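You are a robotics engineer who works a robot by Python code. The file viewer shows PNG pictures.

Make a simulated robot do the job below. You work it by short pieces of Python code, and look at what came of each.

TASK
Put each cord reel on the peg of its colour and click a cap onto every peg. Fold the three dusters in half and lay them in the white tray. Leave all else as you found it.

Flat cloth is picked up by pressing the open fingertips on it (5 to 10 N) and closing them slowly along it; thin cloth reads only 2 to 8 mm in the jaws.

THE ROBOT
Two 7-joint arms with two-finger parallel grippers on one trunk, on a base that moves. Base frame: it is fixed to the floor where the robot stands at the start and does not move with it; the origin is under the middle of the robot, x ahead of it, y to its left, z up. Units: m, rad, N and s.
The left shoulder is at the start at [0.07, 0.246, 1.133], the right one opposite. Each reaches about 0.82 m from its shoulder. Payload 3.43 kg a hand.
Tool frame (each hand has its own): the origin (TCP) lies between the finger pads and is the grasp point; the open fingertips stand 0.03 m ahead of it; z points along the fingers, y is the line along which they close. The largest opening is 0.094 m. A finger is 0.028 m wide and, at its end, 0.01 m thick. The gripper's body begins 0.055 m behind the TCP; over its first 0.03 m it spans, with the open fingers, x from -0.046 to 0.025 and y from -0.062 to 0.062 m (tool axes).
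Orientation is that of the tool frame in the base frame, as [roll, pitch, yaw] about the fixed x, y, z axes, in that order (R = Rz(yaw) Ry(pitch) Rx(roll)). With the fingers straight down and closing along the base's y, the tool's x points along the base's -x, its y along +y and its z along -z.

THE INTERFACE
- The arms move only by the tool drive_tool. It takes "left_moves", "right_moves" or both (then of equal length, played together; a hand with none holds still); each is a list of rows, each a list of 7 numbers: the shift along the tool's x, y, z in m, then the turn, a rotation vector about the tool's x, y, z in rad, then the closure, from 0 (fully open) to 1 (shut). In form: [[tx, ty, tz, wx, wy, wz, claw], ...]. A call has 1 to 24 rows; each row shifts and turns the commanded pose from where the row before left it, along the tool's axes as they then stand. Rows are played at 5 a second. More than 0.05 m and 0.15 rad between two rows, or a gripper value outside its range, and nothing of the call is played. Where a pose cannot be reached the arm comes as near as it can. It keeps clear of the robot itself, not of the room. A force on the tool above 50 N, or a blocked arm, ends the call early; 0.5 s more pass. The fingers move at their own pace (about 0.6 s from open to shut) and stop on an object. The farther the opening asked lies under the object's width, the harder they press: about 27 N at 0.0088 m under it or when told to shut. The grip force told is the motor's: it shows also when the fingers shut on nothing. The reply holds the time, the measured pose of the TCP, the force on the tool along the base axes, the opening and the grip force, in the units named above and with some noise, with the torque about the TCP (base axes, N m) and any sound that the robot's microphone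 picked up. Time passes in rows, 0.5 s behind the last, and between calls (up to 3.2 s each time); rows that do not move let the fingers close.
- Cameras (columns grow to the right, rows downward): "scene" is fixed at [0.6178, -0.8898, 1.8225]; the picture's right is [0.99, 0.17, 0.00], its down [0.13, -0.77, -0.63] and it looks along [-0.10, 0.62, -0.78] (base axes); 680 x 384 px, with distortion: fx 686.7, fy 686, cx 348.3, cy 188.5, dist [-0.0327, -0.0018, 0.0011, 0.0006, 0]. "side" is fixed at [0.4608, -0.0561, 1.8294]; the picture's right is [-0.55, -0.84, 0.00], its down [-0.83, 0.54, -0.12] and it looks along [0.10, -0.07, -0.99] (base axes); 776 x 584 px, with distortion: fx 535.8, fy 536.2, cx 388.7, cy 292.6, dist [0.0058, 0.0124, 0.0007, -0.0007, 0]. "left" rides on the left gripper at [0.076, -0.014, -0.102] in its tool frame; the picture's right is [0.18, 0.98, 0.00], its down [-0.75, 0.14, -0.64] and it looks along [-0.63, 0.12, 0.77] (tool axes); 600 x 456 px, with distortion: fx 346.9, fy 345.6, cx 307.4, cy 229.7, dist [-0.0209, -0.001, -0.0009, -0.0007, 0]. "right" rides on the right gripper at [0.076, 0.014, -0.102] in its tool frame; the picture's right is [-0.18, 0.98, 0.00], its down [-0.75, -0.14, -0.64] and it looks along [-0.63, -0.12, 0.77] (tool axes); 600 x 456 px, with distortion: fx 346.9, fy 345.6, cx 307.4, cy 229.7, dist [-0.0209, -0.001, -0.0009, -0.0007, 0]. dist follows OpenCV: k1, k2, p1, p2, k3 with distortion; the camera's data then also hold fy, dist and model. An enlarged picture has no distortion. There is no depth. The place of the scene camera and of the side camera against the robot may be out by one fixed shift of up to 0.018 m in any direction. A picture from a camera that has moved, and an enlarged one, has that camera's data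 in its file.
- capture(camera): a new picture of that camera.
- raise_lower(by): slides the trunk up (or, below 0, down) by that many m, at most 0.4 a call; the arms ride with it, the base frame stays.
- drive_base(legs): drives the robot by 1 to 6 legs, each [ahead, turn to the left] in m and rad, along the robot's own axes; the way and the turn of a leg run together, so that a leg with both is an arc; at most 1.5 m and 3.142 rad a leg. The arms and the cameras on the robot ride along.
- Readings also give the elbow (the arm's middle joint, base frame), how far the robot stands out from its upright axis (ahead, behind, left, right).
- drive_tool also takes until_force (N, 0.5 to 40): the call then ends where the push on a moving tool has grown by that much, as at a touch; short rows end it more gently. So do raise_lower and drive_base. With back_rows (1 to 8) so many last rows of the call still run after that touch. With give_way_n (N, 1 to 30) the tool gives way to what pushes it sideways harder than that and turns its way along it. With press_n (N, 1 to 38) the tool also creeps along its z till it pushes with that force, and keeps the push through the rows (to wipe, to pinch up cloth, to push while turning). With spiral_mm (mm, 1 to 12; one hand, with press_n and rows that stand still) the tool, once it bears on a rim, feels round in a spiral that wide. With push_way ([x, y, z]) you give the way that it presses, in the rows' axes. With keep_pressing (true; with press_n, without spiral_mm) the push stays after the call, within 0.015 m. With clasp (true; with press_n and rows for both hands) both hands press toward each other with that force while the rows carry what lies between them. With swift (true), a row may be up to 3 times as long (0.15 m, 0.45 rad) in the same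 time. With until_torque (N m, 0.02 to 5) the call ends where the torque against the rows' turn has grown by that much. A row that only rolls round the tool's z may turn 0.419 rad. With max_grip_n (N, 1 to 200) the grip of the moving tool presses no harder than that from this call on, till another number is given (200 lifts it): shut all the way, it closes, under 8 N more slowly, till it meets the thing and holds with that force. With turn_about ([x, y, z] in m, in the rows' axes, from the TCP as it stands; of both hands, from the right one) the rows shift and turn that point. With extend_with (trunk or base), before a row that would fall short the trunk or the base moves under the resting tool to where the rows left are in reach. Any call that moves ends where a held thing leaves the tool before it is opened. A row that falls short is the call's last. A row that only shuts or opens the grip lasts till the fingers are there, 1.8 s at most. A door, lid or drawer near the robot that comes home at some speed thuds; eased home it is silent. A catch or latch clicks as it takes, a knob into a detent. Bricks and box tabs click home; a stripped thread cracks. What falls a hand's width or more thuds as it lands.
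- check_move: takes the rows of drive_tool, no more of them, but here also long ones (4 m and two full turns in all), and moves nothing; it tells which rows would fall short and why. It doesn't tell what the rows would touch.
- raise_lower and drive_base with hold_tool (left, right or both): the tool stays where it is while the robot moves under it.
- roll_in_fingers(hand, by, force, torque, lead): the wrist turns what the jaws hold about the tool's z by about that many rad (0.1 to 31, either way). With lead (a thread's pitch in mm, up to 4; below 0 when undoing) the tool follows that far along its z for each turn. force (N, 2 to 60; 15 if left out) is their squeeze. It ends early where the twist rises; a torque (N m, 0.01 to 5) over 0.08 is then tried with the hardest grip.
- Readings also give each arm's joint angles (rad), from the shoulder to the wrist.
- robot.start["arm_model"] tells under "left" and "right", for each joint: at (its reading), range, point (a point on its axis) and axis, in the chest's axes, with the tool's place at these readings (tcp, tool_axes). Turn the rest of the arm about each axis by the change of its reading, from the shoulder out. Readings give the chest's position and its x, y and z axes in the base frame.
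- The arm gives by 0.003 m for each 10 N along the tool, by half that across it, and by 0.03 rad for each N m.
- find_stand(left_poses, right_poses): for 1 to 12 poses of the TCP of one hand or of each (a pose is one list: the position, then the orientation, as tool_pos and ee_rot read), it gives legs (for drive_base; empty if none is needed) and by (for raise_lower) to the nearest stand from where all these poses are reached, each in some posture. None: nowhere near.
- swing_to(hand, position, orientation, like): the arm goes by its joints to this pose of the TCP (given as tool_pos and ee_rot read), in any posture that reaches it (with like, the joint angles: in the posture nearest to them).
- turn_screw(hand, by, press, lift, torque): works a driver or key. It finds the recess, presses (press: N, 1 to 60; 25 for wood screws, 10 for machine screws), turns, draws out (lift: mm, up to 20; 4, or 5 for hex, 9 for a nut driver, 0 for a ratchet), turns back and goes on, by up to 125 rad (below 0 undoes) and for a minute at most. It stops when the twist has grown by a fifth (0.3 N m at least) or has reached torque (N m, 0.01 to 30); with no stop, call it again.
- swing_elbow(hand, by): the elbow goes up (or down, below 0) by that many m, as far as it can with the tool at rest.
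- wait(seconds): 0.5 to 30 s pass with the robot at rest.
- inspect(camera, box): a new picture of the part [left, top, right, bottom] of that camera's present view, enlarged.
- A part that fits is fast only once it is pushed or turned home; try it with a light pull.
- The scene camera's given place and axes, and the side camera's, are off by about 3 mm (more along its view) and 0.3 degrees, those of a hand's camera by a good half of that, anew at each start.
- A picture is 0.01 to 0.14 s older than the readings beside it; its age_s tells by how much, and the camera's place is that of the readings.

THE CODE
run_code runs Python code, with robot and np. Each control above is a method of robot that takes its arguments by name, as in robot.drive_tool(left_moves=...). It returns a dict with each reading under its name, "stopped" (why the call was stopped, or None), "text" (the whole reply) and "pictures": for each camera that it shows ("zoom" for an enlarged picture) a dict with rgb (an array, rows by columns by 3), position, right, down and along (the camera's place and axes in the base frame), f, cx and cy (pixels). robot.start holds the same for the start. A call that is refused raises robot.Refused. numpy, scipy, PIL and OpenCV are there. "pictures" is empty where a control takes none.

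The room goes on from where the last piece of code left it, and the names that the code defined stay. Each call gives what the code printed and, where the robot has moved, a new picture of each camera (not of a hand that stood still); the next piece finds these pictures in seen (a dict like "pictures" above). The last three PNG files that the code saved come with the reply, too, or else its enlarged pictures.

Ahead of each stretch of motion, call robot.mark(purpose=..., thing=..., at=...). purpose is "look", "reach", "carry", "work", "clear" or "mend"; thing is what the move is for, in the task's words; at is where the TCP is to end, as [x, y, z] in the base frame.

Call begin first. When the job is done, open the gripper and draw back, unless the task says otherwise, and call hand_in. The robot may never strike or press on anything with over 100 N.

Request:
begin()

```text
The code runs in /workdir/runs/start0.
time: 0.0
left_tool_pos: [0.4238, 0.012, 1.0472]
left_ee_rot: [3.142, 0.0, 3.142]
left_ft_force: [0.0, 0.0, 0.0]
left_ft_torque: [0.0, 0.0, 0.0]
left_grip_width: 0.094
left_grip_force: 0.1
left_joint angles: [2.71, -0.007, 0.696, 1.794, 0.019, -1.208, 1.148]
left_elbow: [0.211, 0.225, 1.386]
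right_tool_pos: [0.3727, -0.3458, 1.0401]
right_ee_rot: [-3.14, 0.0, -3.142]
right_ft_force: [0.0, 0.0, 0.0]
right_ft_torque: [0.0, 0.0, 0.0]
right_grip_width: 0.094
right_grip_force: 0.0
right_joint angles: [2.96, -0.326, -0.469, 2.22, 0.763, -1.117, -0.414]
right_elbow: [0.146, -0.166, 1.402]
trunk travel left (down, up): [-0.713, 0.127]
robot x, y, heading: [0.0001, 0.0013, -0.005]
stands out: [0.48, 0.27, 0.31, 0.41]
chest position: [0.0001, -0.0001, 1.1326]
chest axes: [[1.0, 0.0, -0.0001], [0.0, 1.0, 0.0001], [0.0001, -0.0001, 1.0]]
at 0 s; pictures: scene, right, left, side
```

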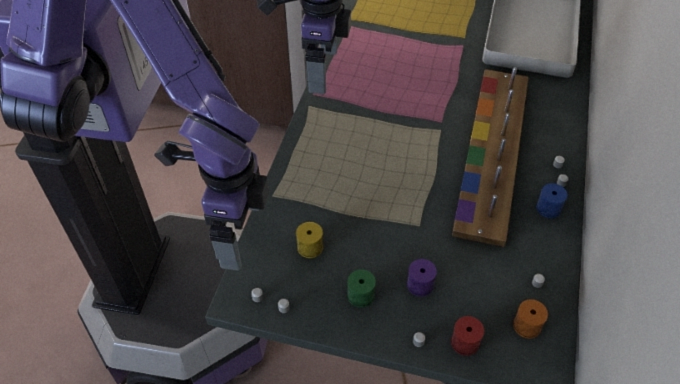

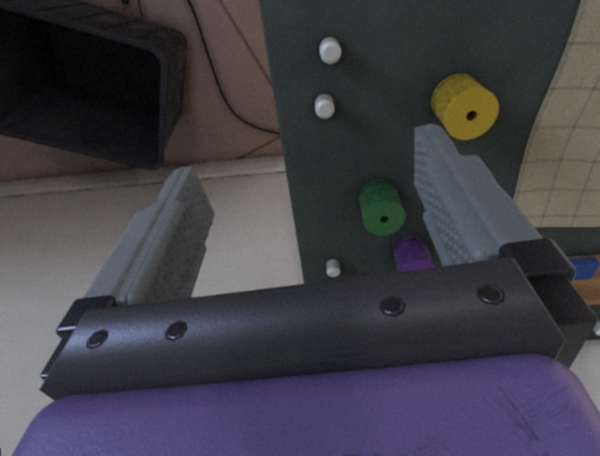

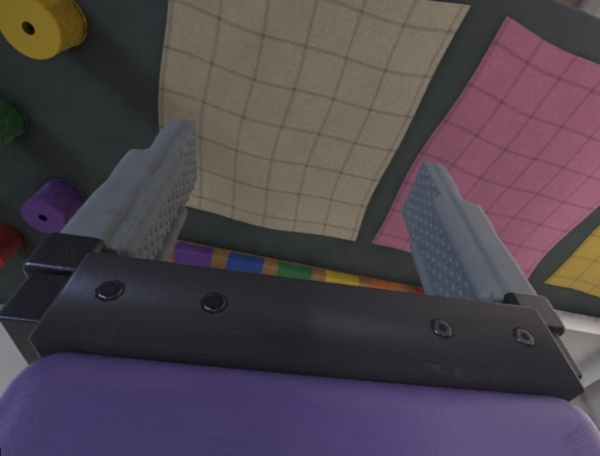

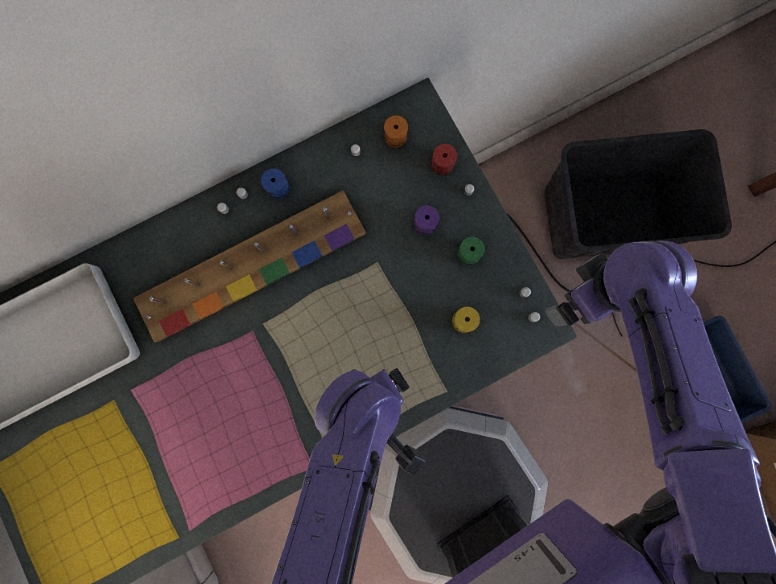

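```python
import json
print(robot.start.keys())
for k,v in robot.start.items():
    if k not in ('pictures','text'): print(k, v)
for c,p in robot.start['pictures'].items():
    print(c,{k:(v if k!='rgb' else v.shape) for k,v in p.items()})
print([m for m in dir(robot) if not m.startswith('_')])
```

```text
dict_keys(['stopped', 'text', 'time', 'left_tool_pos', 'left_ee_rot', 'left_ft_force', 'left_ft_torque', 'left_grip_width', 'left_grip_force', 'left_joint angles', 'left_elbow', 'right_tool_pos', 'right_ee_rot', 'right_ft_force', 'right_ft_torque', 'right_grip_width', 'right_grip_force', 'right_joint angles', 'right_elbow', 'trunk travel left (down, up)', 'robot x, y, heading', 'stands out', 'chest position', 'chest axes', 'pictures', 'arm_model'])
stopped None
time 0.0
left_tool_pos [0.4238, 0.012, 1.0472]
left_ee_rot [3.142, 0.0, 3.142]
left_ft_force [0.0, 0.0, 0.0]
left_ft_torque [0.0, 0.0, 0.0]
left_grip_width 0.094
left_grip_force 0.1
left_joint angles [2.71, -0.007, 0.696, 1.794, 0.019, -1.208, 1.148]
left_elbow [0.211, 0.225, 1.386]
right_tool_pos [0.3727, -0.3458, 1.0401]
right_ee_rot [-3.14, 0.0, -3.142]
right_ft_force [0.0, 0.0, 0.0]
right_ft_torque [0.0, 0.0, 0.0]
right_grip_width 0.094
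right_grip_force 0.0
right_joint angles [2.96, -0.326, -0.469, 2.22, 0.763, -1.117, -0.414]
right_elbow [0.146, -0.166, 1.402]
trunk travel left (down, up) [-0.713, 0.127]
robot x, y, heading [0.0001, 0.0013, -0.005]
stands out [0.48, 0.27, 0.31, 0.41]
chest position [0.0001, -0.0001, 1.1326]
chest axes [[1.0, 0.0, -0.0001], [0.0, 1.0, 0.0001], [0.0001, -0.0001, 1.0]]
arm_model {'left': {'at': [2.71119, -0.00663, 0.69708, 1.79437, 0.01972, -1.20724, 1.14895], 'range': [[-1.15192, 2.96706], [-0.40143, 2.56563], [-2.56563, 2.56563], [0.03491, 2.51327], [-2.86234, 2.86234], [-2.86234, 2.86234], [-3.00197, 3.00197]], 'point': [[0.0699, 0.1772, 0.0001], [0.0699, 0.2464, 0.0001], [0.1061, 0.2458, 0.079], [0.2113, 0.2254, 0.2536], [0.2906, 0.1542, 0.2224], [0.4237, 0.0121, 0.1048], [0.4236, 0.0121, 0.0498]], 'axis': [[0.0, -1.0, 0.0001], [-0.9088, 0.0, 0.4172], [-0.4172, 0.0065, -0.9088], [0.5855, 0.7667, -0.2633], [-0.5852, 0.6246, 0.5172], [-0.7901, -0.3539, 0.5005], [0.0005, 0.0, 1.0]], 'slides': [False, False, False, False, False, False, False], 'tcp': [0.4236, 0.0121, -0.0852], 'tool_axes': [[-1.0, 0.0008, 0.0005], [0.0008, 1.0, 0.0], [-0.0005, 0.0, -1.0]]}, 'right': {'at': [2.96008, -0.32638, -0.47037, 2.22041, 0.76323, -1.11684, -0.41312], 'range': [[-1.15192, 2.96706], [-0.40143, 2.56563], [-2.56563, 2.56563], [0.03491, 2.51327], [-2.86234, 2.86234], [-2.86234, 2.86234], [-3.00197, 3.00197]], 'point': [[0.0699, -0.177, 0.0001], [0.0699, -0.2462, 0.0001], [0.0847, -0.2183, 0.081], [0.1461, -0.1661, 0.2693], [0.2323, -0.2236, 0.2292], [0.3723, -0.3454, 0.0977], [0.3723, -0.3455, 0.0427]], 'axis': [[0.0, -1.0, 0.0001], [0.9836, 0.0, -0.1804], [0.1709, 0.3206, 0.9317], [0.3942, 0.8443, -0.3629], [0.6157, -0.5358, -0.5778], [-0.3472, -0.7937, -0.4996], [0.0009, -0.0011, -1.0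]], 'slides': [False, False, False, False, False, False, False], 'tcp': [0.3725, -0.3456, -0.0923], 'tool_axes': [[-1.0, -0.0001, -0.0009], [-0.0001, 1.0, -0.0011], [0.0009, -0.0011, -1.0]]}}
scene {'position': array([ 0.6178, -0.8898,  1.8225]), 'right': array([0.9859, 0.1675, 0.    ]), 'down': array([ 0.1305, -0.768 , -0.627 ]), 'along': array([-0.105 ,  0.6181, -0.779 ]), 'f': 686.7, 'cx': 348.3, 'cy': 188.5, 'fy': 686.0, 'dist': array([-0.0327, -0.0018,  0.0011,  0.0006,  0.    ]), 'model': 'radial', 'age_s': 0.042, 'rgb': (384, 680, 3)}
right {'position': array([ 0.2969, -0.3302,  1.1422]), 'right': array([ 1.852e-01,  9.827e-01, -5.000e-04]), 'down': array([ 0.7521, -0.1414,  0.6438]), 'along': array([ 0.6326, -0.1196, -0.7653]), 'f': 346.9, 'cx': 307.4, 'cy': 229.7, 'fy': 345.6, 'dist': array([-0.0209, -0.001 , -0.0009, -0.0007,  0.    ]), 'model': 'radial', 'age_s': 0.019, 'rgb': (456, 600, 3)}
left {'position': array([ 0.3475, -0.0024,  1.1494]), 'right': array([-1.822e-01,  9.833e-01,  1.000e-04]), 'down': array([0.7534, 0.1395, 0.6425]), 'along': array([ 0.6317,  0.1172, -0.7663]), 'f': 346.9, 'cx': 307.4, 'cy': 229.7, 'fy': 345.6, 'dist': array([-0.0209, -0.001 , -0.0009, -0.0007,  0.    ]), 'model': 'radial', 'age_s': 0.043, 'rgb': (456, 600, 3)}
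side {'position': array([ 0.4608, -0.0561,  1.8294]), 'right': array([-0.5486, -0.8361,  0.    ]), 'down': array([-0.8297,  0.5445, -0.123 ]), 'along': array([ 0.1029, -0.0675, -0.9924]), 'f': 535.8, 'cx': 388.7, 'cy': 292.6, 'fy': 536.2, 'dist': array([ 0.0058,  0.0124,  0.0007, -0.0007,  0.    ]), 'model': 'radial', 'age_s': 0.038, 'rgb': (584, 776, 3)}
['Refused', 'start']
at 0 s; pictures: none, as the robot has not moved
```

```python
import cv2
from PIL import Image
from scipy.spatial.transform import Rotation as Rot
def save(p,name,scale=1):
    im=p['rgb'] if isinstance(p,dict) else p
    im=np.asarray(im).astype(np.uint8)
    if scale!=1: im=cv2.resize(im,None,fx=scale,fy=scale,interpolation=cv2.INTER_CUBIC)
    Image.fromarray(im).save(name)
def zoom(cam,box,name=None):
    r=robot.inspect(camera=cam,box=list(box))
    p=r['pictures']['zoom']
    if name: save(p,name)
    return p
z1=zoom('side',[120,160,380,355],'z1.png')
print({k:(v if k!='rgb' else v.shape) for k,v in z1.items()})
z2=zoom('scene',[420,50,620,250],'z2.png')
print({k:(v if k!='rgb' else v.shape) for k,v in z2.items()})
z3=zoom('scene',[230,205,570,384],'z3.png')
print({k:(v if k!='rgb' else v.shape) for k,v in z3.items()})
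```

```text
{'position': array([ 0.4608, -0.0561,  1.8294]), 'right': array([-0.5486, -0.8361,  0.    ]), 'down': array([-0.8297,  0.5445, -0.123 ]), 'along': array([ 0.1029, -0.0675, -0.9924]), 'f': 1604.1, 'cx': 801.9, 'cy': 396.7, 'age_s': 0.038, 'rgb': (584, 776, 3)}
{'position': array([ 0.6178, -0.8898,  1.8225]), 'right': array([0.9859, 0.1675, 0.    ]), 'down': array([ 0.1305, -0.768 , -0.627 ]), 'along': array([-0.105 ,  0.6181, -0.779 ]), 'f': 1311.9, 'cx': 10.2, 'cy': 266.8, 'age_s': 0.042, 'rgb': (385, 680, 3)}
{'position': array([ 0.6178, -0.8898,  1.8225]), 'right': array([0.9859, 0.1675, 0.    ]), 'down': array([ 0.1305, -0.768 , -0.627 ]), 'along': array([-0.105 ,  0.6181, -0.779 ]), 'f': 1367.2, 'cx': 236.3, 'cy': -14.5, 'age_s': 0.042, 'rgb': (385, 680, 3)}
at 0 s; pictures: z1.png, z2.png, z3.png
```

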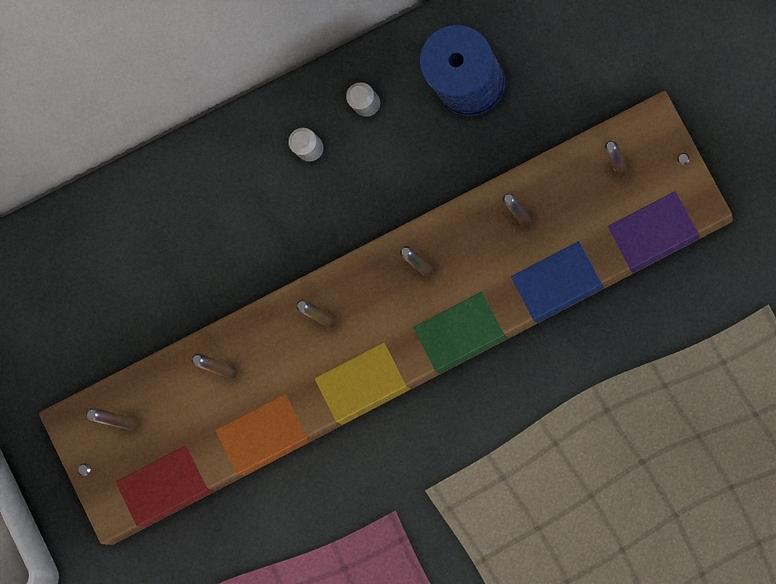

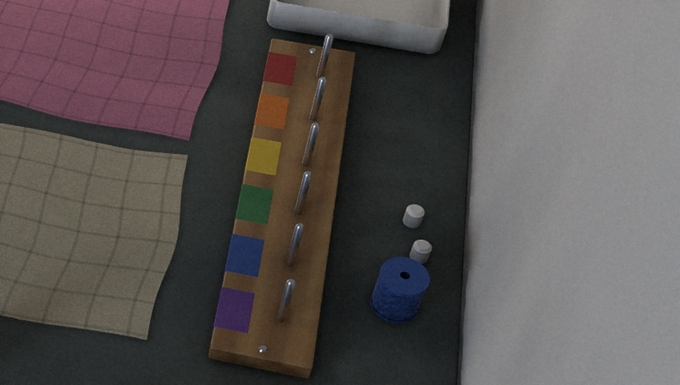

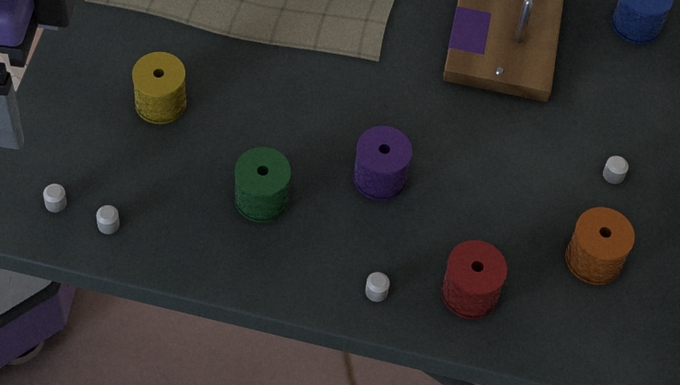

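```python
def ray(p,u,v):
    f=p['f']; fy=p.get('fy',f)
    if p.get('dist') is not None:
        K=np.array([[f,0,p['cx']],[0,fy,p['cy']],[0,0,1.]])
        x,y=cv2.undistortPoints(np.array([[[u,v]]],float),K,np.array(p['dist'],float))[0,0]
    else:
        x=(u-p['cx'])/f; y=(v-p['cy'])/fy
    d=np.array(p['right'])*x+np.array(p['down'])*y+np.array(p['along'])
    return np.array(p['position'],float),d/np.linalg.norm(d)
def proj(p,P):
    P=np.atleast_2d(np.array(P,float))-np.array(p['position'])
    c=np.stack([P@np.array(p['right']),P@np.array(p['down']),P@np.array(p['along'])],1)
    x=c[:,0]/c[:,2]; y=c[:,1]/c[:,2]
    if p.get('dist') is not None:
        k1,k2,p1,p2,k3=p['dist']; r2=x*x+y*y; s=1+k1*r2+k2*r2*r2+k3*r2**3
        x,y=x*s+2*p1*x*y+p2*(r2+2*x*x), y*s+p1*(r2+2*y*y)+2*p2*x*y
    o=np.stack([p['f']*x+p['cx'],p.get('fy',p['f'])*y+p['cy']],1)
    return o[0] if len(o)==1 else o
def onz(p,u,v,z):
    o,d=ray(p,u,v); return o+d*(z-o[2])/d[2]
def tri(*obs):
    A=np.zeros((3,3)); b=np.zeros(3); rs=[]
    for p,u,v in obs:
        o,d=ray(p,u,v); M=np.eye(3)-np.outer(d,d); A+=M; b+=M@o; rs.append((o,M))
    X=np.linalg.solve(A,b)
    return X,[round(float(np.linalg.norm(M@(X-o))),4) for o,M in rs]
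np.set_printoptions(precision=4,suppress=True,linewidth=150)
S=robot.start['pictures']
z4=zoom('side',[330,100,560,345],'z4.png')
tips_side=[(92,415),(197,360),(302,305),(406,252),(509,199),(612,146)]
tips_scene=[(329,37),(323,80),(315,125),(307,174),(299,226),(290,282)]
for a,b in zip(tips_side,tips_scene): print(tri((z1,*a),(z2,*b)))
print('blue',tri((z1,456,60),(z2,404.5,275)))
print('caps',tri((z1,303,141),(z2,415,211)),tri((z1,360,96),(z2,422,246)))
print('board corner',tri((z1,667,91),(z2,311,369)),tri((z1,733,217),(z2,209,353)),tri((z1,39,412),(z2,355,52)),tri((z1,104,544),(z2,272,39)))
print('cloth',tri((z1,426,491),(z2,187,155)),tri((z1,768,306),(z2,147,339)),tri((z1,396,512),(z2,189,138)))
z5=zoom('right',[290,20,520,290],'z5.png')
```

```text
(array([0.7806, 0.2403, 0.8714]), [0.0041, 0.0041])
(array([0.7752, 0.1708, 0.8712]), [0.0038, 0.0038])
(array([0.7685, 0.1001, 0.8731]), [0.004, 0.004])
(array([0.7622, 0.0306, 0.8725]), [0.0038, 0.0038])
(array([ 0.7562, -0.0391,  0.8724]), [0.0034, 0.0034])
(array([ 0.75  , -0.1094,  0.8726]), [0.0032, 0.0032])
blue (array([ 0.8611, -0.0581,  0.8431]), [0.0029, 0.0029])
caps (array([0.8807, 0.0535, 0.8141]), [0.0033, 0.0033]) (array([0.8863, 0.0069, 0.8145]), [0.0031, 0.0031])
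board corner (array([ 0.78  , -0.1622,  0.8144]), [0.0025, 0.0025]) (array([ 0.6868, -0.1535,  0.8058]), [0.0035, 0.0035]) (array([0.8193, 0.2844, 0.8167]), [0.0041, 0.0041]) (array([0.7254, 0.293 , 0.8144]), [0.0038, 0.0038])
cloth (array([0.6453, 0.1085, 0.7983]), [0.004, 0.004]) (array([ 0.627 , -0.1411,  0.7971]), [0.0029, 0.0029]) (array([0.6445, 0.1313, 0.8011]), [0.0033, 0.0033])
at 0 s; pictures: z4.png, z5.png
```

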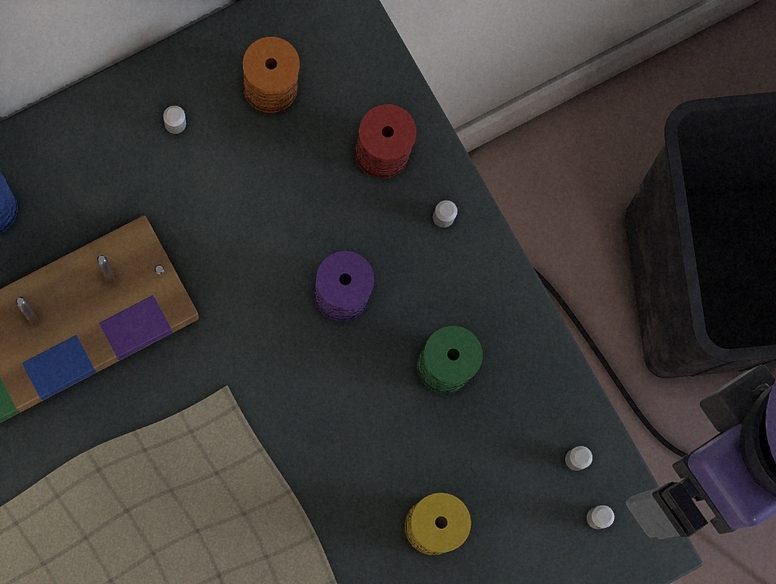

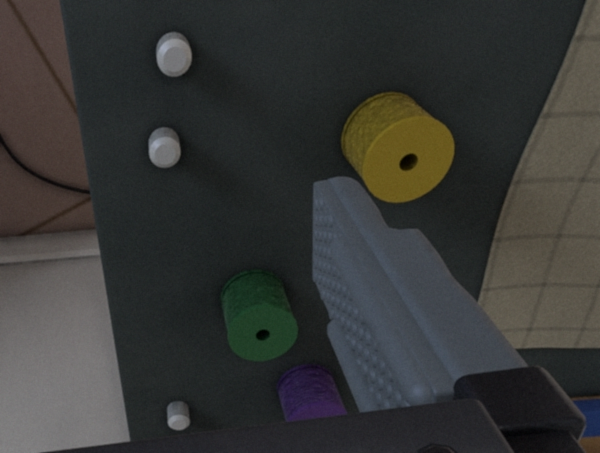

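```python
z6=zoom('left',[0,0,320,243],'z6.png')
z7=zoom('left',[280,0,600,300],'z7.png')
z8=zoom('side',[0,230,470,584],'z8.png')
for z in (z4,z5,z6,z7,z8): print({k:(v if k!='rgb' else v.shape) for k,v in z.items()})
```

```text
{'position': array([ 0.4608, -0.0561,  1.8294]), 'right': array([-0.5486, -0.8361,  0.    ]), 'down': array([-0.8297,  0.5445, -0.123 ]), 'along': array([ 0.1029, -0.0675, -0.9924]), 'f': 1277.2, 'cx': 253.7, 'cy': 458.7, 'age_s': 0.038, 'rgb': (584, 776, 3)}
{'position': array([ 0.2969, -0.3302,  1.1422]), 'right': array([ 0.1852,  0.9827, -0.0005]), 'down': array([ 0.7521, -0.1414,  0.6438]), 'along': array([ 0.6326, -0.1196, -0.7653]), 'f': 571.7, 'cx': 135.9, 'cy': 352.2, 'age_s': 0.019, 'rgb': (453, 600, 3)}
{'position': array([ 0.3475, -0.0024,  1.1494]), 'right': array([-0.1822,  0.9833,  0.0001]), 'down': array([0.7534, 0.1395, 0.6425]), 'along': array([ 0.6317,  0.1172, -0.7663]), 'f': 628.2, 'cx': 571.9, 'cy': 428.0, 'age_s': 0.043, 'rgb': (453, 600, 3)}
{'position': array([ 0.3475, -0.0024,  1.1494]), 'right': array([-0.1822,  0.9833,  0.0001]), 'down': array([0.7534, 0.1395, 0.6425]), 'along': array([ 0.6317,  0.1172, -0.7663]), 'f': 509.3, 'cx': 136.3, 'cy': 347.1, 'age_s': 0.043, 'rgb': (453, 600, 3)}
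{'position': array([ 0.4608, -0.0561,  1.8294]), 'right': array([-0.5486, -0.8361,  0.    ]), 'down': array([-0.8297,  0.5445, -0.123 ]), 'along': array([ 0.1029, -0.0675, -0.9924]), 'f': 886.9, 'cx': 639.8, 'cy': 103.5, 'age_s': 0.038, 'rgb': (584, 776, 3)}
at 0 s; pictures: z6.png, z7.png, z8.png
```

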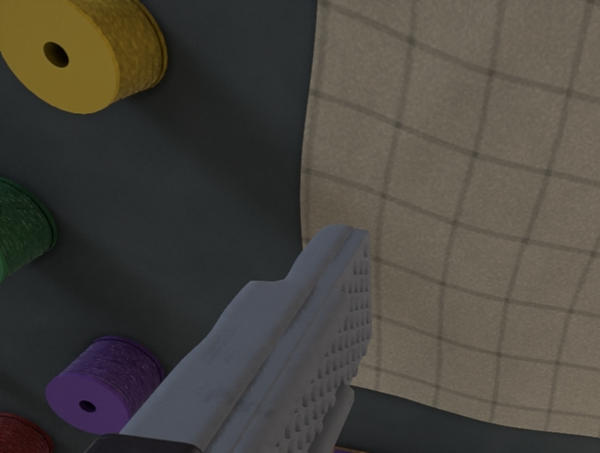

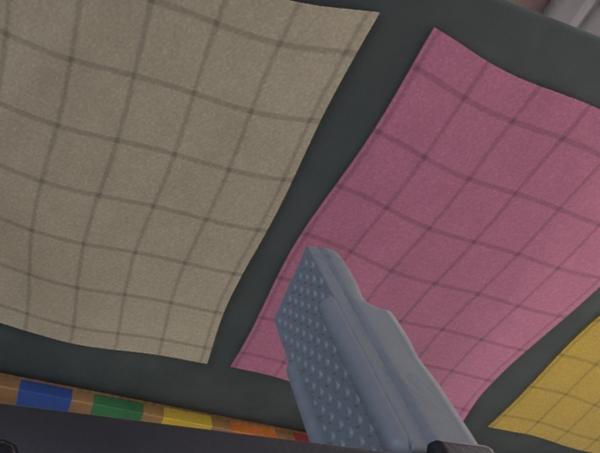

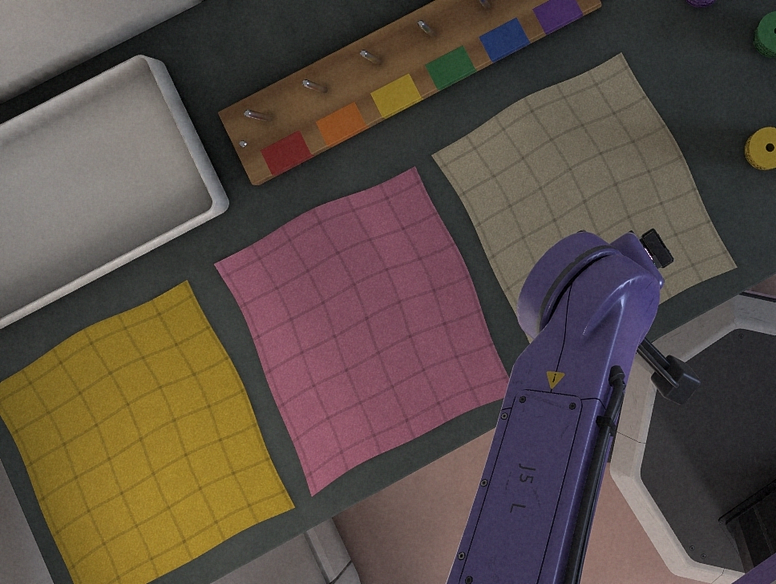

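```python
from scipy.optimize import least_squares
from scipy import ndimage as ndi
def darkc(p,u,v,r=12,frac=0.5):
    g=p['rgb'].astype(float).max(2); g=cv2.GaussianBlur(g,(0,0),0.8)
    u0,v0=int(round(u)),int(round(v)); y0=max(0,v0-r); x0=max(0,u0-r)
    w=g[y0:v0+r+1,x0:u0+r+1]
    bg=np.median(np.r_[w[0],w[-1],w[:,0],w[:,-1]]); lo=w.min()
    m=w<lo+(bg-lo)*frac
    l,n=ndi.label(m); k=l[np.unravel_index(w.argmin(),w.shape)]
    m=ndi.binary_fill_holes(l==k); yy,xx=np.nonzero(m)
    return xx.mean()+x0,yy.mean()+y0
OBS=[] # (name, cam, pic, u, v, sigma_px)
def add(n,cam,p,u,v,s=1.0,dark=0):
    if dark: 
        u2,v2=darkc(p,u,v,dark,0.65); print(n,cam,(u,v),round(u2,1),round(v2,1)); u,v=u2,v2
    OBS.append((n,cam,{k:x for k,x in p.items() if k!='rgb'},u,v,s))
for i,(a,b) in enumerate(zip(tips_side,tips_scene)):
    add('peg%d'%i,'side',z1,*a,1.5); add('peg%d'%i,'scene',z2,*b,1.5)
add('blue','side',z1,456,60,dark=12); add('blue','scene',z2,404.5,275,dark=8)
for n,a,b in [('orange',(271,64),(605,232)),('red',(388,132),(477,266)),('purple',(345,279),(384,149)),('green',(453,354),(262,171)),('yellow',(441,523),(158,73))]:
    add(n,'side',z4,*a,dark=10); add(n,'scene',z3,*b,dark=8)
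add('yellow','right',z5,408,162,dark=15); add('green','right',z5,263,335,dark=10)
add('yellow','left',z6,56,54,dark=20); add('purple','left',z6,88,406,dark=12)
for n,a,b in [('capA',(601,517),(54,191)),('capB',(580,457),(107,213)),('capC',(446,211),(378,280)),('capD',(174,116),(617,163))]:
    add(n,'side',z4,*a,1.3); add(n,'scene',z3,*b,1.3)
add('capA','right',z5,174.5,61,1.5); add('capB','right',z5,164,154,1.5); add('capC','right',z5,178,422,1.5)
add('capE','side',z1,360,96,1.3); add('capE','scene',z2,422,246,1.3)
add('capF','side',z1,303,141,1.3); add('capF','scene',z2,415,211,1.3)
add('b_fl','side',z1,426,491); add('b_fl','scene',z2,187,155); add('b_fl','left',z7,208,363)
add('b_fr','side',z1,768,306); add('b_fr','scene',z2,147,339)
add('p_fr','side',z1,396,512); add('p_fr','scene',z2,189,138); add('p_fr','left',z7,231,366)
add('b_nl','left',z7,379,13); add('b_nl','scene',S['scene'],309,107)
add('p_nr','left',z7,435,27); 
add('b_nr','side',z8,736,267); add('b_nr','scene',S['scene'],275,193)
add('y_fr','side',z8,188,281); add('y_fr','left',z7,488,427); add('y_fr','scene',S['scene'],465,37)
OBS=[o for o in OBS if o[0]!='p_nr']
CAMS=['scene','side','left','right']
CAL={c:np.zeros(6) for c in CAMS}; CAL['shift']=np.zeros(3)
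def corr(p,cam,cal=None):
    cal=cal or CAL
    R=np.stack([p['right'],p['down'],p['along']],1)
    U,_,Vt=np.linalg.svd(R); R=U@Vt
    q=dict(p); q['position']=np.array(p['position'])+R@cal[cam][:3]+(cal['shift'] if cam in('scene','side') else 0)
    R2=R@Rot.from_rotvec(cal[cam][3:]).as_matrix()
    q['right'],q['down'],q['along']=R2.T
    return q
PRI=[] # functions of points -> residuals
PT={}
def bundle(verbose=True):
    names=sorted({o[0] for o in OBS})
    x0=[]
    for n in names:
        ob=[(corr(o[2],o[1]),o[3],o[4]) for o in OBS if o[0]==n]
        x0+=list(PT[n] if n in PT else (tri(*ob)[0] if len(ob)>1 else onz(*ob[0],0.82)))
    x0=np.r_[np.concatenate([CAL[c] for c in CAMS]),CAL['shift'],x0]
    def unp(x):
        cal={c:x[6*i:6*i+6] for i,c in enumerate(CAMS)}; cal['shift']=x[24:27]
        return cal,{n:x[27+3*i:30+3*i] for i,n in enumerate(names)}
    def res(x):
        cal,P=unp(x); r=[]; cache={}
        for n,cam,p,u,v,s in OBS:
            key=(cam,tuple(p['position']),p['f'],p['cx'],p['cy'])
            if key not in cache: cache[key]=corr(p,cam,cal)
            r+=list((proj(cache[key],P[n])-[u,v])/s)
        for c in CAMS:
            k=1 if c in('scene','side') else 0.55
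            r+=list(cal[c][:3]/(k*np.array([.002,.002,.004])))+list(cal[c][3:]/(k*0.004))
        r+=list(cal['shift']/0.01)
        for f in PRI: r+=list(f(P))
        return np.array(r)
    s=least_squares(res,x0,x_scale=0.001)
    cal,P=unp(s.x); CAL.update(cal); PT.update(P)
    cov=np.linalg.inv(s.jac.T@s.jac); sd=np.sqrt(np.diag(cov))
    if verbose:
        print('cost',s.cost,len(s.fun),len(s.x))
        for c in CAL: print(c,CAL[c])
        for i,n in enumerate(names): print(n,P[n],sd[27+3*i:30+3*i]*1000)
        for i,o in enumerate(OBS):
            if np.abs(s.fun[2*i:2*i+2]).max()>1.8: print('  res',o[0],o[1],s.fun[2*i:2*i+2]*o[5])
def same_z(ns,s=0.0003):
    return lambda P:[(P[n][2]-np.mean([P[m][2] for m in ns]))/s for n in ns]
REELS=['red','orange','yellow','green','blue','purple']
PRI+=[same_z(REELS),same_z(['cap'+c for c in 'ABCDEF']),same_z(['peg%d'%i for i in range(6)]),same_z(['b_fl','b_fr','p_fr','b_nl','b_nr','y_fr'],0.001)]
bundle()
```

```text
blue side (456, 60) 455.8 59.6
blue scene (404.5, 275) 404.5 275.0
orange side (271, 64) 270.6 63.4
orange scene (605, 232) 604.8 232.1
red side (388, 132) 387.4 131.4
red scene (477, 266) 477.0 266.0
purple side (345, 279) 344.9 278.8
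purple scene (384, 149) 384.0 148.6
green side (453, 354) 453.0 354.2
green scene (262, 171) 262.1 170.3
yellow side (441, 523) 440.7 522.0
yellow scene (158, 73) 158.1 72.8
yellow right (408, 162) 408.0 161.5
green right (263, 335) 262.3 334.2
yellow left (56, 54) 55.9 54.3
purple left (88, 406) 86.8 405.8
cost 16.036958130388935 167 99
scene [ 0.0008  0.0005  0.0022  0.0023  0.0027 -0.0001]
side [ 0.0002  0.0007 -0.0031 -0.0014  0.0015 -0.0019]
left [-0.0004  0.0008  0.0019 -0.0017 -0.0003 -0.0016]
right [-0.     -0.0008 -0.0021  0.001  -0.0003  0.0006]
shift [-0.0002  0.0088 -0.0017]
b_fl [0.6453 0.1185 0.7992] [2.2203 1.8229 2.5882]
b_fr [ 0.6268 -0.1317  0.7992] [2.0399 1.2652 2.5625]
b_nl [0.3647 0.1422 0.7994] [1.4722 1.8433 2.7244]
b_nr [ 0.3469 -0.1054  0.8002] [1.679  1.5653 2.6815]
blue [ 0.8615 -0.0483  0.8427] [2.8814 1.4908 2.0428]
capA [ 0.3726 -0.3237  0.8148] [1.4231 1.2948 2.2911]
capB [ 0.4208 -0.3369  0.8148] [1.5205 1.335  2.2885]
capC [ 0.6482 -0.3606  0.8148] [2.1434 1.4721 2.2828]
capD [ 0.8387 -0.2174  0.8148] [2.8251 1.5287 2.2916]
capE [0.8863 0.0167 0.8148] [3.0993 1.7388 2.2929]
capF [0.8807 0.0634 0.8148] [3.1076 1.855  2.2935]
green [ 0.5433 -0.2911  0.8427] [1.7539 1.2207 2.034 ]
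orange [ 0.8227 -0.3025  0.8427] [2.6706 1.4865 2.0438]
p_fr [0.6446 0.1414 0.7998] [2.2325 1.9207 2.5982]
peg0 [0.7809 0.2504 0.872 ] [2.8601 2.4732 2.3333]
peg1 [0.7753 0.1806 0.872 ] [2.7793 2.1835 2.3318]
peg2 [0.7693 0.1105 0.872 ] [2.7029 1.9325 2.3302]
peg3 [0.7628 0.0406 0.872 ] [2.6322 1.7275 2.3285]
peg4 [ 0.7567 -0.0292  0.872 ] [2.5702 1.5737 2.3267]
peg5 [ 0.7504 -0.0996  0.872 ] [2.5149 1.4754 2.3247]
purple [ 0.6404 -0.2538  0.8427] [2.0028 1.2509 2.0402]
red [ 0.7234 -0.3497  0.8427] [2.3128 1.4865 2.0439]
y_fr [0.6762 0.4262 0.7998] [2.6315 3.5303 2.6804]
yellow [ 0.4389 -0.2088  0.8427] [1.4162 1.1111 2.0155]
at 0 s; pictures: none, as the robot has not moved
```

```python
za=zoom('scene',[475,150,590,230],'za.png')
zb=zoom('right',[305,25,405,125],'zb.png')
zc=zoom('side',[190,160,330,265],'zc.png')
for z in (za,zb,zc): print({k:(v if k!='rgb' else v.shape) for k,v in z.items()})
```

```text
{'position': array([ 0.6178, -0.8898,  1.8225]), 'right': array([0.9859, 0.1675, 0.    ]), 'down': array([ 0.1305, -0.768 , -0.627 ]), 'along': array([-0.105 ,  0.6181, -0.779 ]), 'f': 3287.8, 'cx': -544.3, 'cy': 185.5, 'age_s': 0.042, 'rgb': (385, 680, 3)}
{'position': array([ 0.2969, -0.3302,  1.1422]), 'right': array([ 0.1852,  0.9827, -0.0005]), 'down': array([ 0.7521, -0.1414,  0.6438]), 'along': array([ 0.6326, -0.1196, -0.7653]), 'f': 1542.9, 'cx': 86.0, 'cy': 921.2, 'age_s': 0.019, 'rgb': (453, 600, 3)}
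{'position': array([ 0.4608, -0.0561,  1.8294]), 'right': array([-0.5486, -0.8361,  0.    ]), 'down': array([-0.8297,  0.5445, -0.123 ]), 'along': array([ 0.1029, -0.0675, -0.9924]), 'f': 2977.7, 'cx': 1102.1, 'cy': 736.4, 'age_s': 0.038, 'rgb': (584, 776, 3)}
at 0 s; pictures: za.png, zb.png, zc.png
```

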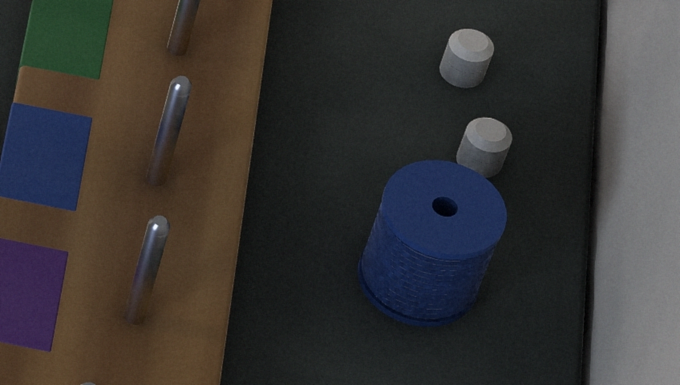

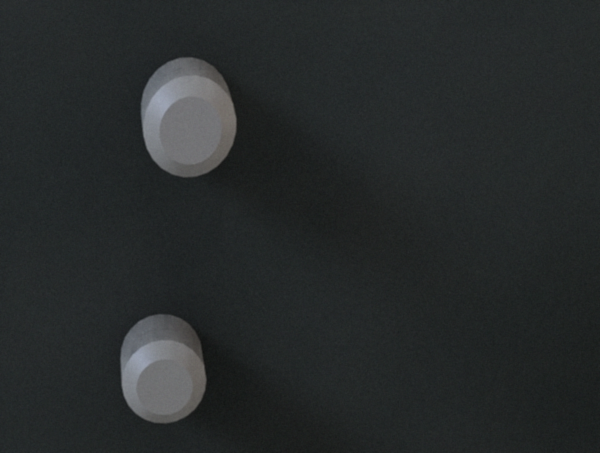

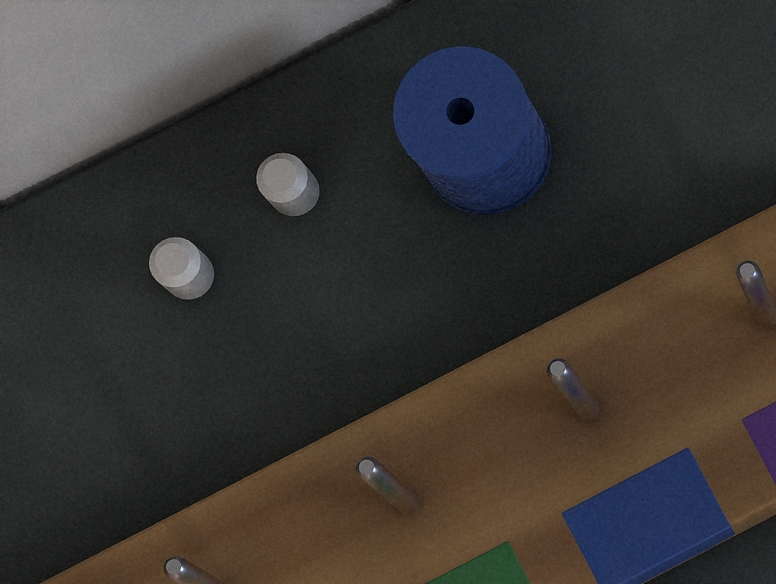

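```python
zd=zoom('scene',[0,0,400,384],'zd.png')
ze=zoom('side',[150,380,620,584],'ze.png')
zf=zoom('scene',[330,0,620,130],'zf.png')
for z in (zd,ze,zf): print({k:(v if k!='rgb' else v.shape) for k,v in z.items()})
```

```text
{'position': array([ 0.6178, -0.8898,  1.8225]), 'right': array([0.9859, 0.1675, 0.    ]), 'down': array([ 0.1305, -0.768 , -0.627 ]), 'along': array([-0.105 ,  0.6181, -0.779 ]), 'f': 679.4, 'cx': 350.4, 'cy': 189.2, 'age_s': 0.042, 'rgb': (385, 680, 3)}
{'position': array([ 0.4608, -0.0561,  1.8294]), 'right': array([-0.5486, -0.8361,  0.    ]), 'down': array([-0.8297,  0.5445, -0.123 ]), 'along': array([ 0.1029, -0.0675, -0.9924]), 'f': 886.4, 'cx': 393.6, 'cy': 100.0, 'age_s': 0.038, 'rgb': (584, 776, 3)}
{'position': array([ 0.6178, -0.8898,  1.8225]), 'right': array([0.9859, 0.1675, 0.    ]), 'down': array([ 0.1305, -0.768 , -0.627 ]), 'along': array([-0.105 ,  0.6181, -0.779 ]), 'f': 1598.3, 'cx': 42.7, 'cy': 466.8, 'age_s': 0.042, 'rgb': (385, 680, 3)}
at 0 s; pictures: zd.png, ze.png, zf.png
```

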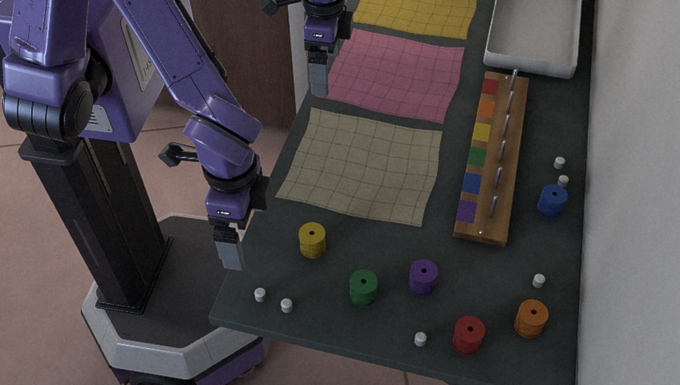

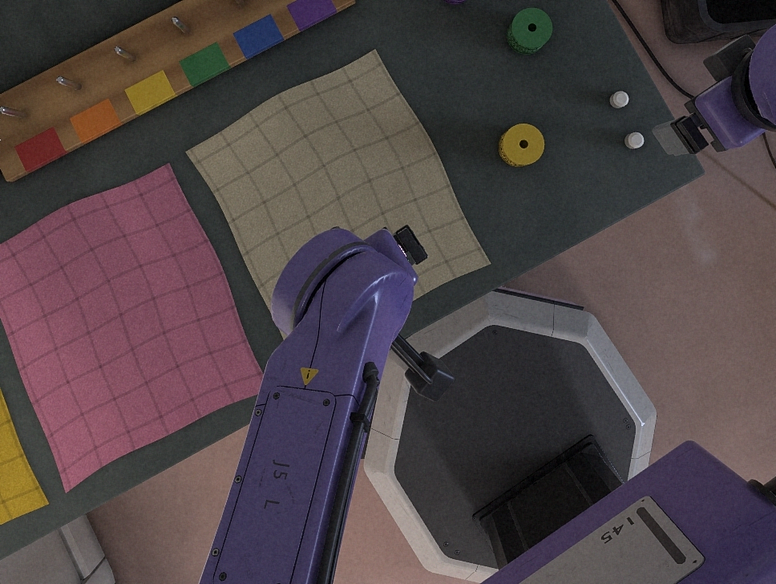

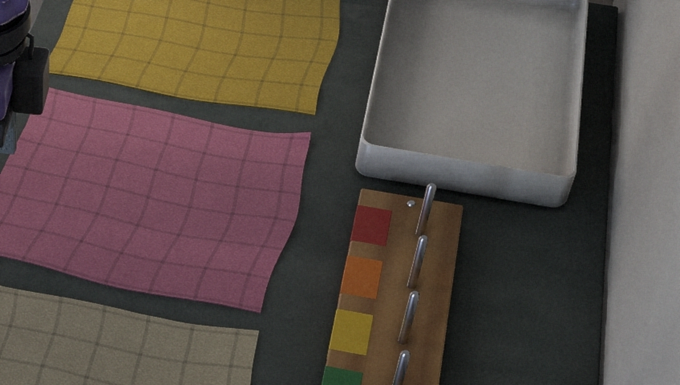

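```python
zg=zoom('side',[0,420,330,584],'zg.png')
zh=zoom('scene',[110,0,370,150],'zh.png')
zi=zoom('left',[480,0,600,120],'zi.png')
for z in (zg,zh,zi): print({k:(v if k!='rgb' else v.shape) for k,v in z.items()})
```

```text
{'position': array([ 0.4608, -0.0561,  1.8294]), 'right': array([-0.5486, -0.8361,  0.    ]), 'down': array([-0.8297,  0.5445, -0.123 ]), 'along': array([ 0.1029, -0.0675, -0.9924]), 'f': 1272.3, 'cx': 914.5, 'cy': -110.5, 'age_s': 0.038, 'rgb': (584, 776, 3)}
{'position': array([ 0.6178, -0.8898,  1.8225]), 'right': array([0.9859, 0.1675, 0.    ]), 'down': array([ 0.1305, -0.768 , -0.627 ]), 'along': array([-0.105 ,  0.6181, -0.779 ]), 'f': 1741.7, 'cx': 617.0, 'cy': 482.6, 'age_s': 0.042, 'rgb': (385, 680, 3)}
{'position': array([ 0.3475, -0.0024,  1.1494]), 'right': array([-0.1822,  0.9833,  0.0001]), 'down': array([0.7534, 0.1395, 0.6425]), 'along': array([ 0.6317,  0.1172, -0.7663]), 'f': 1251.1, 'cx': -539.1, 'cy': 853.0, 'age_s': 0.043, 'rgb': (453, 600, 3)}
at 0 s; pictures: zg.png, zh.png, zi.png
```

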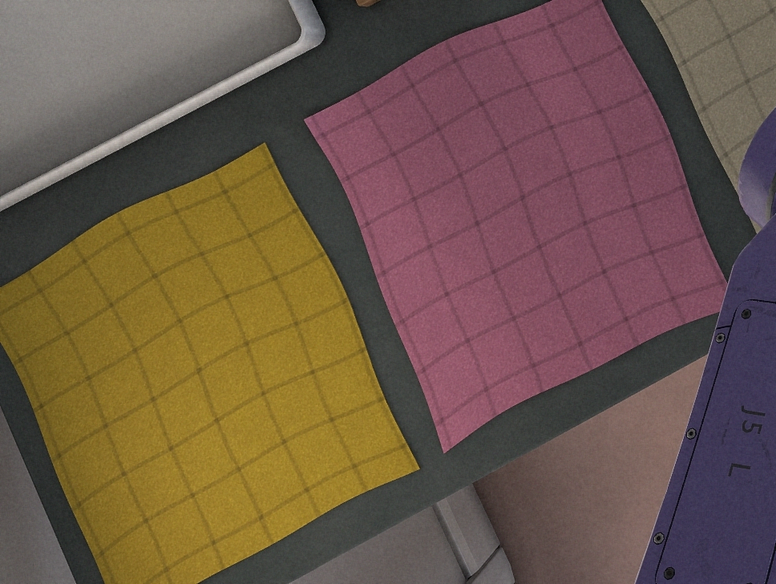

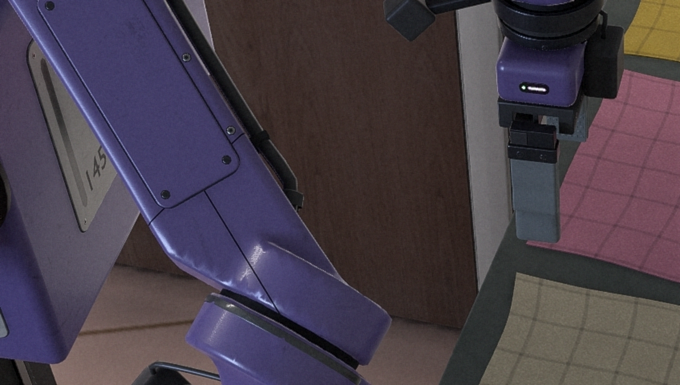

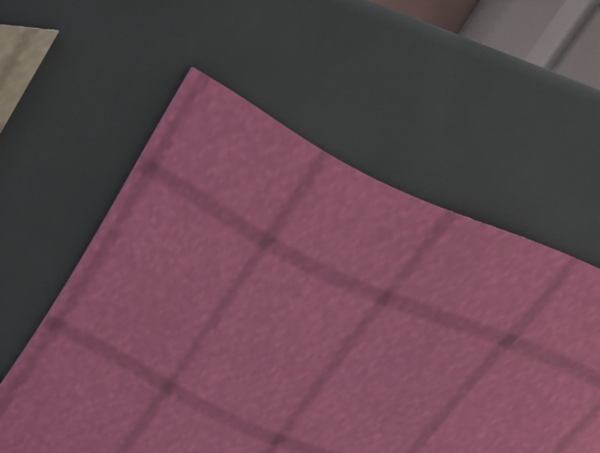

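```python
C=lambda p,cam: corr(p,cam)
ZT=0.798
print('door bottom',onz(C(zh,'scene'),460,330,0),onz(C(zh,'scene'),120,265,0))
print('skirt',onz(C(zg,'side'),475,487,0),onz(C(zg,'side'),510,560,0))
sd=C(S['side'],'side'); sc=C(S['scene'],'scene')
print('table corners',onz(sd,577,338,ZT),onz(sd,428,78,ZT),onz(C(zg,'side'),710,352,ZT),onz(C(zg,'side'),295,583,ZT),onz(C(zg,'side'),75,583,ZT),onz(C(zg,'side'),0,405,ZT),onz(C(zf,'scene'),618,8,ZT),onz(C(zf,'scene'),601,380,ZT))
print('tray near-right rim',tri((C(z8,'side'),222,208),(C(zf,'scene'),362,142)),'far-right',tri((C(z8,'side'),141,58),(C(zf,'scene'),572,172)))
print('tray bottom', onz(C(zf,'scene'),358,172,ZT), onz(C(zf,'scene'),562,207,ZT))
print('tray rim left',onz(C(zf,'scene'),389,0,0.845),onz(C(zf,'scene'),586,0,0.845),onz(C(z8,'side'),0,322,0.845),onz(C(z8,'side'),0,127,0.845))
print('tray floor left end',onz(C(zf,'scene'),490,3,0.802))
print('pink',[onz(C(z8,'side'),*q,0.8) for q in [(416,167),(215,264),(311,495)]],onz(C(zi,'left'),192,67,0.8))
print('yellow',[onz(C(zg,'side'),*q,0.8) for q in [(265,143),(419,470),(0,288),(0,338),(103,583),(200,583)]])
# robot's column and chest
print('column foot',tri((C(ze,'side'),592,437),(C(zd,'scene'),140,313)),tri((C(ze,'side'),473,517),(C(zd,'scene'),172,238)))
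print('plate', tri((C(ze,'side'),702,568),(C(zh,'scene'),85,232)))
```

```text
door bottom [0.1075 0.8129 0.    ] [-0.4224  0.8589  0.    ]
skirt [0.2848 0.783  0.    ] [0.1773 0.7916 0.    ]
table corners [ 0.2931 -0.3726  0.798 ] [ 0.8898 -0.4262  0.798 ] [0.3469 0.2159 0.798 ] [0.3762 0.5724 0.798 ] [0.4684 0.7132 0.798 ] [0.6155 0.6992 0.798 ] [0.9862 0.6611 0.798 ] [0.9409 0.1097 0.798 ]
tray near-right rim (array([0.7181, 0.337 , 0.8413]), [0.0025, 0.0025]) far-right (array([0.9136, 0.3299, 0.8394]), [0.0009, 0.0009])
tray bottom [0.7231 0.3468 0.798 ] [0.9157 0.3289 0.798 ]
tray rim left [0.738  0.5644 0.845 ] [0.9376 0.5987 0.845 ] [0.7397 0.5978 0.845 ] [0.9278 0.4971 0.845 ]
tray floor left end [0.8501 0.641  0.802 ]
pink [array([0.6442, 0.1405, 0.8   ]), array([0.6754, 0.3908, 0.8   ]), array([0.3975, 0.4276, 0.8   ])] [0.3653 0.1771 0.8   ]
yellow [array([0.677 , 0.4266, 0.8   ]), array([0.3956, 0.4501, 0.8   ]), array([0.6932, 0.656 , 0.8   ]), array([0.6597, 0.6739, 0.8   ]), array([0.4567, 0.6939, 0.8   ]), array([0.4161, 0.6319, 0.8   ])]
column foot (array([-0.0582, -0.122 ,  0.2429]), [0.0017, 0.0017]) (array([-0.0574,  0.1238,  0.2351]), [0.0017, 0.0017])
plate (array([ 0.1004, -0.097 ,  1.0388]), [0.0331, 0.0331])
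at 0 s; pictures: none, as the robot has not moved
```

```python
def overlay(p,cam,pts,col=(0,255,0),im=None,r=2):
    im=p['rgb'].copy() if im is None else im
    for q in np.atleast_2d(proj(corr(p,cam),pts)):
        if np.all(np.abs(q)<1e4): cv2.circle(im,(int(round(q[0]*16)),int(round(q[1]*16))),int(r*16),col,-1,cv2.LINE_AA,4)
    return im
def bright(im,g=0.6): return (255*(im/255.)**g).astype(np.uint8)
zj=zoom('scene',[130,100,330,280])
T=np.array(robot.start['right_tool_pos'])
pts=[T+[dx,0,dz] for dx in (-0.1,-0.075,-0.05,-0.025,0,0.025,0.05,0.075) for dz in (-0.03,0,0.055,0.1,0.15,0.2)]
save(overlay(zj,'scene',pts,im=bright(zj['rgb']),r=1.5),'zj.png',1.6)
zk=zoom('scene',[245,0,385,100])
T=np.array(robot.start['left_tool_pos'])
pts=[T+[dx,0,dz] for dx in (-0.1,-0.075,-0.05,-0.025,0,0.025,0.05,0.075) for dz in (-0.03,0,0.055,0.1,0.15,0.2)]
save(overlay(zk,'scene',pts,im=bright(zk['rgb']),r=1.5),'zk.png',1.6)
zl=zoom('scene',[180,290,600,384]); save(bright(zl['rgb']),'zl.png',1.5)
```

```text
at 0 s; pictures: zj.png, zk.png, zl.png
```

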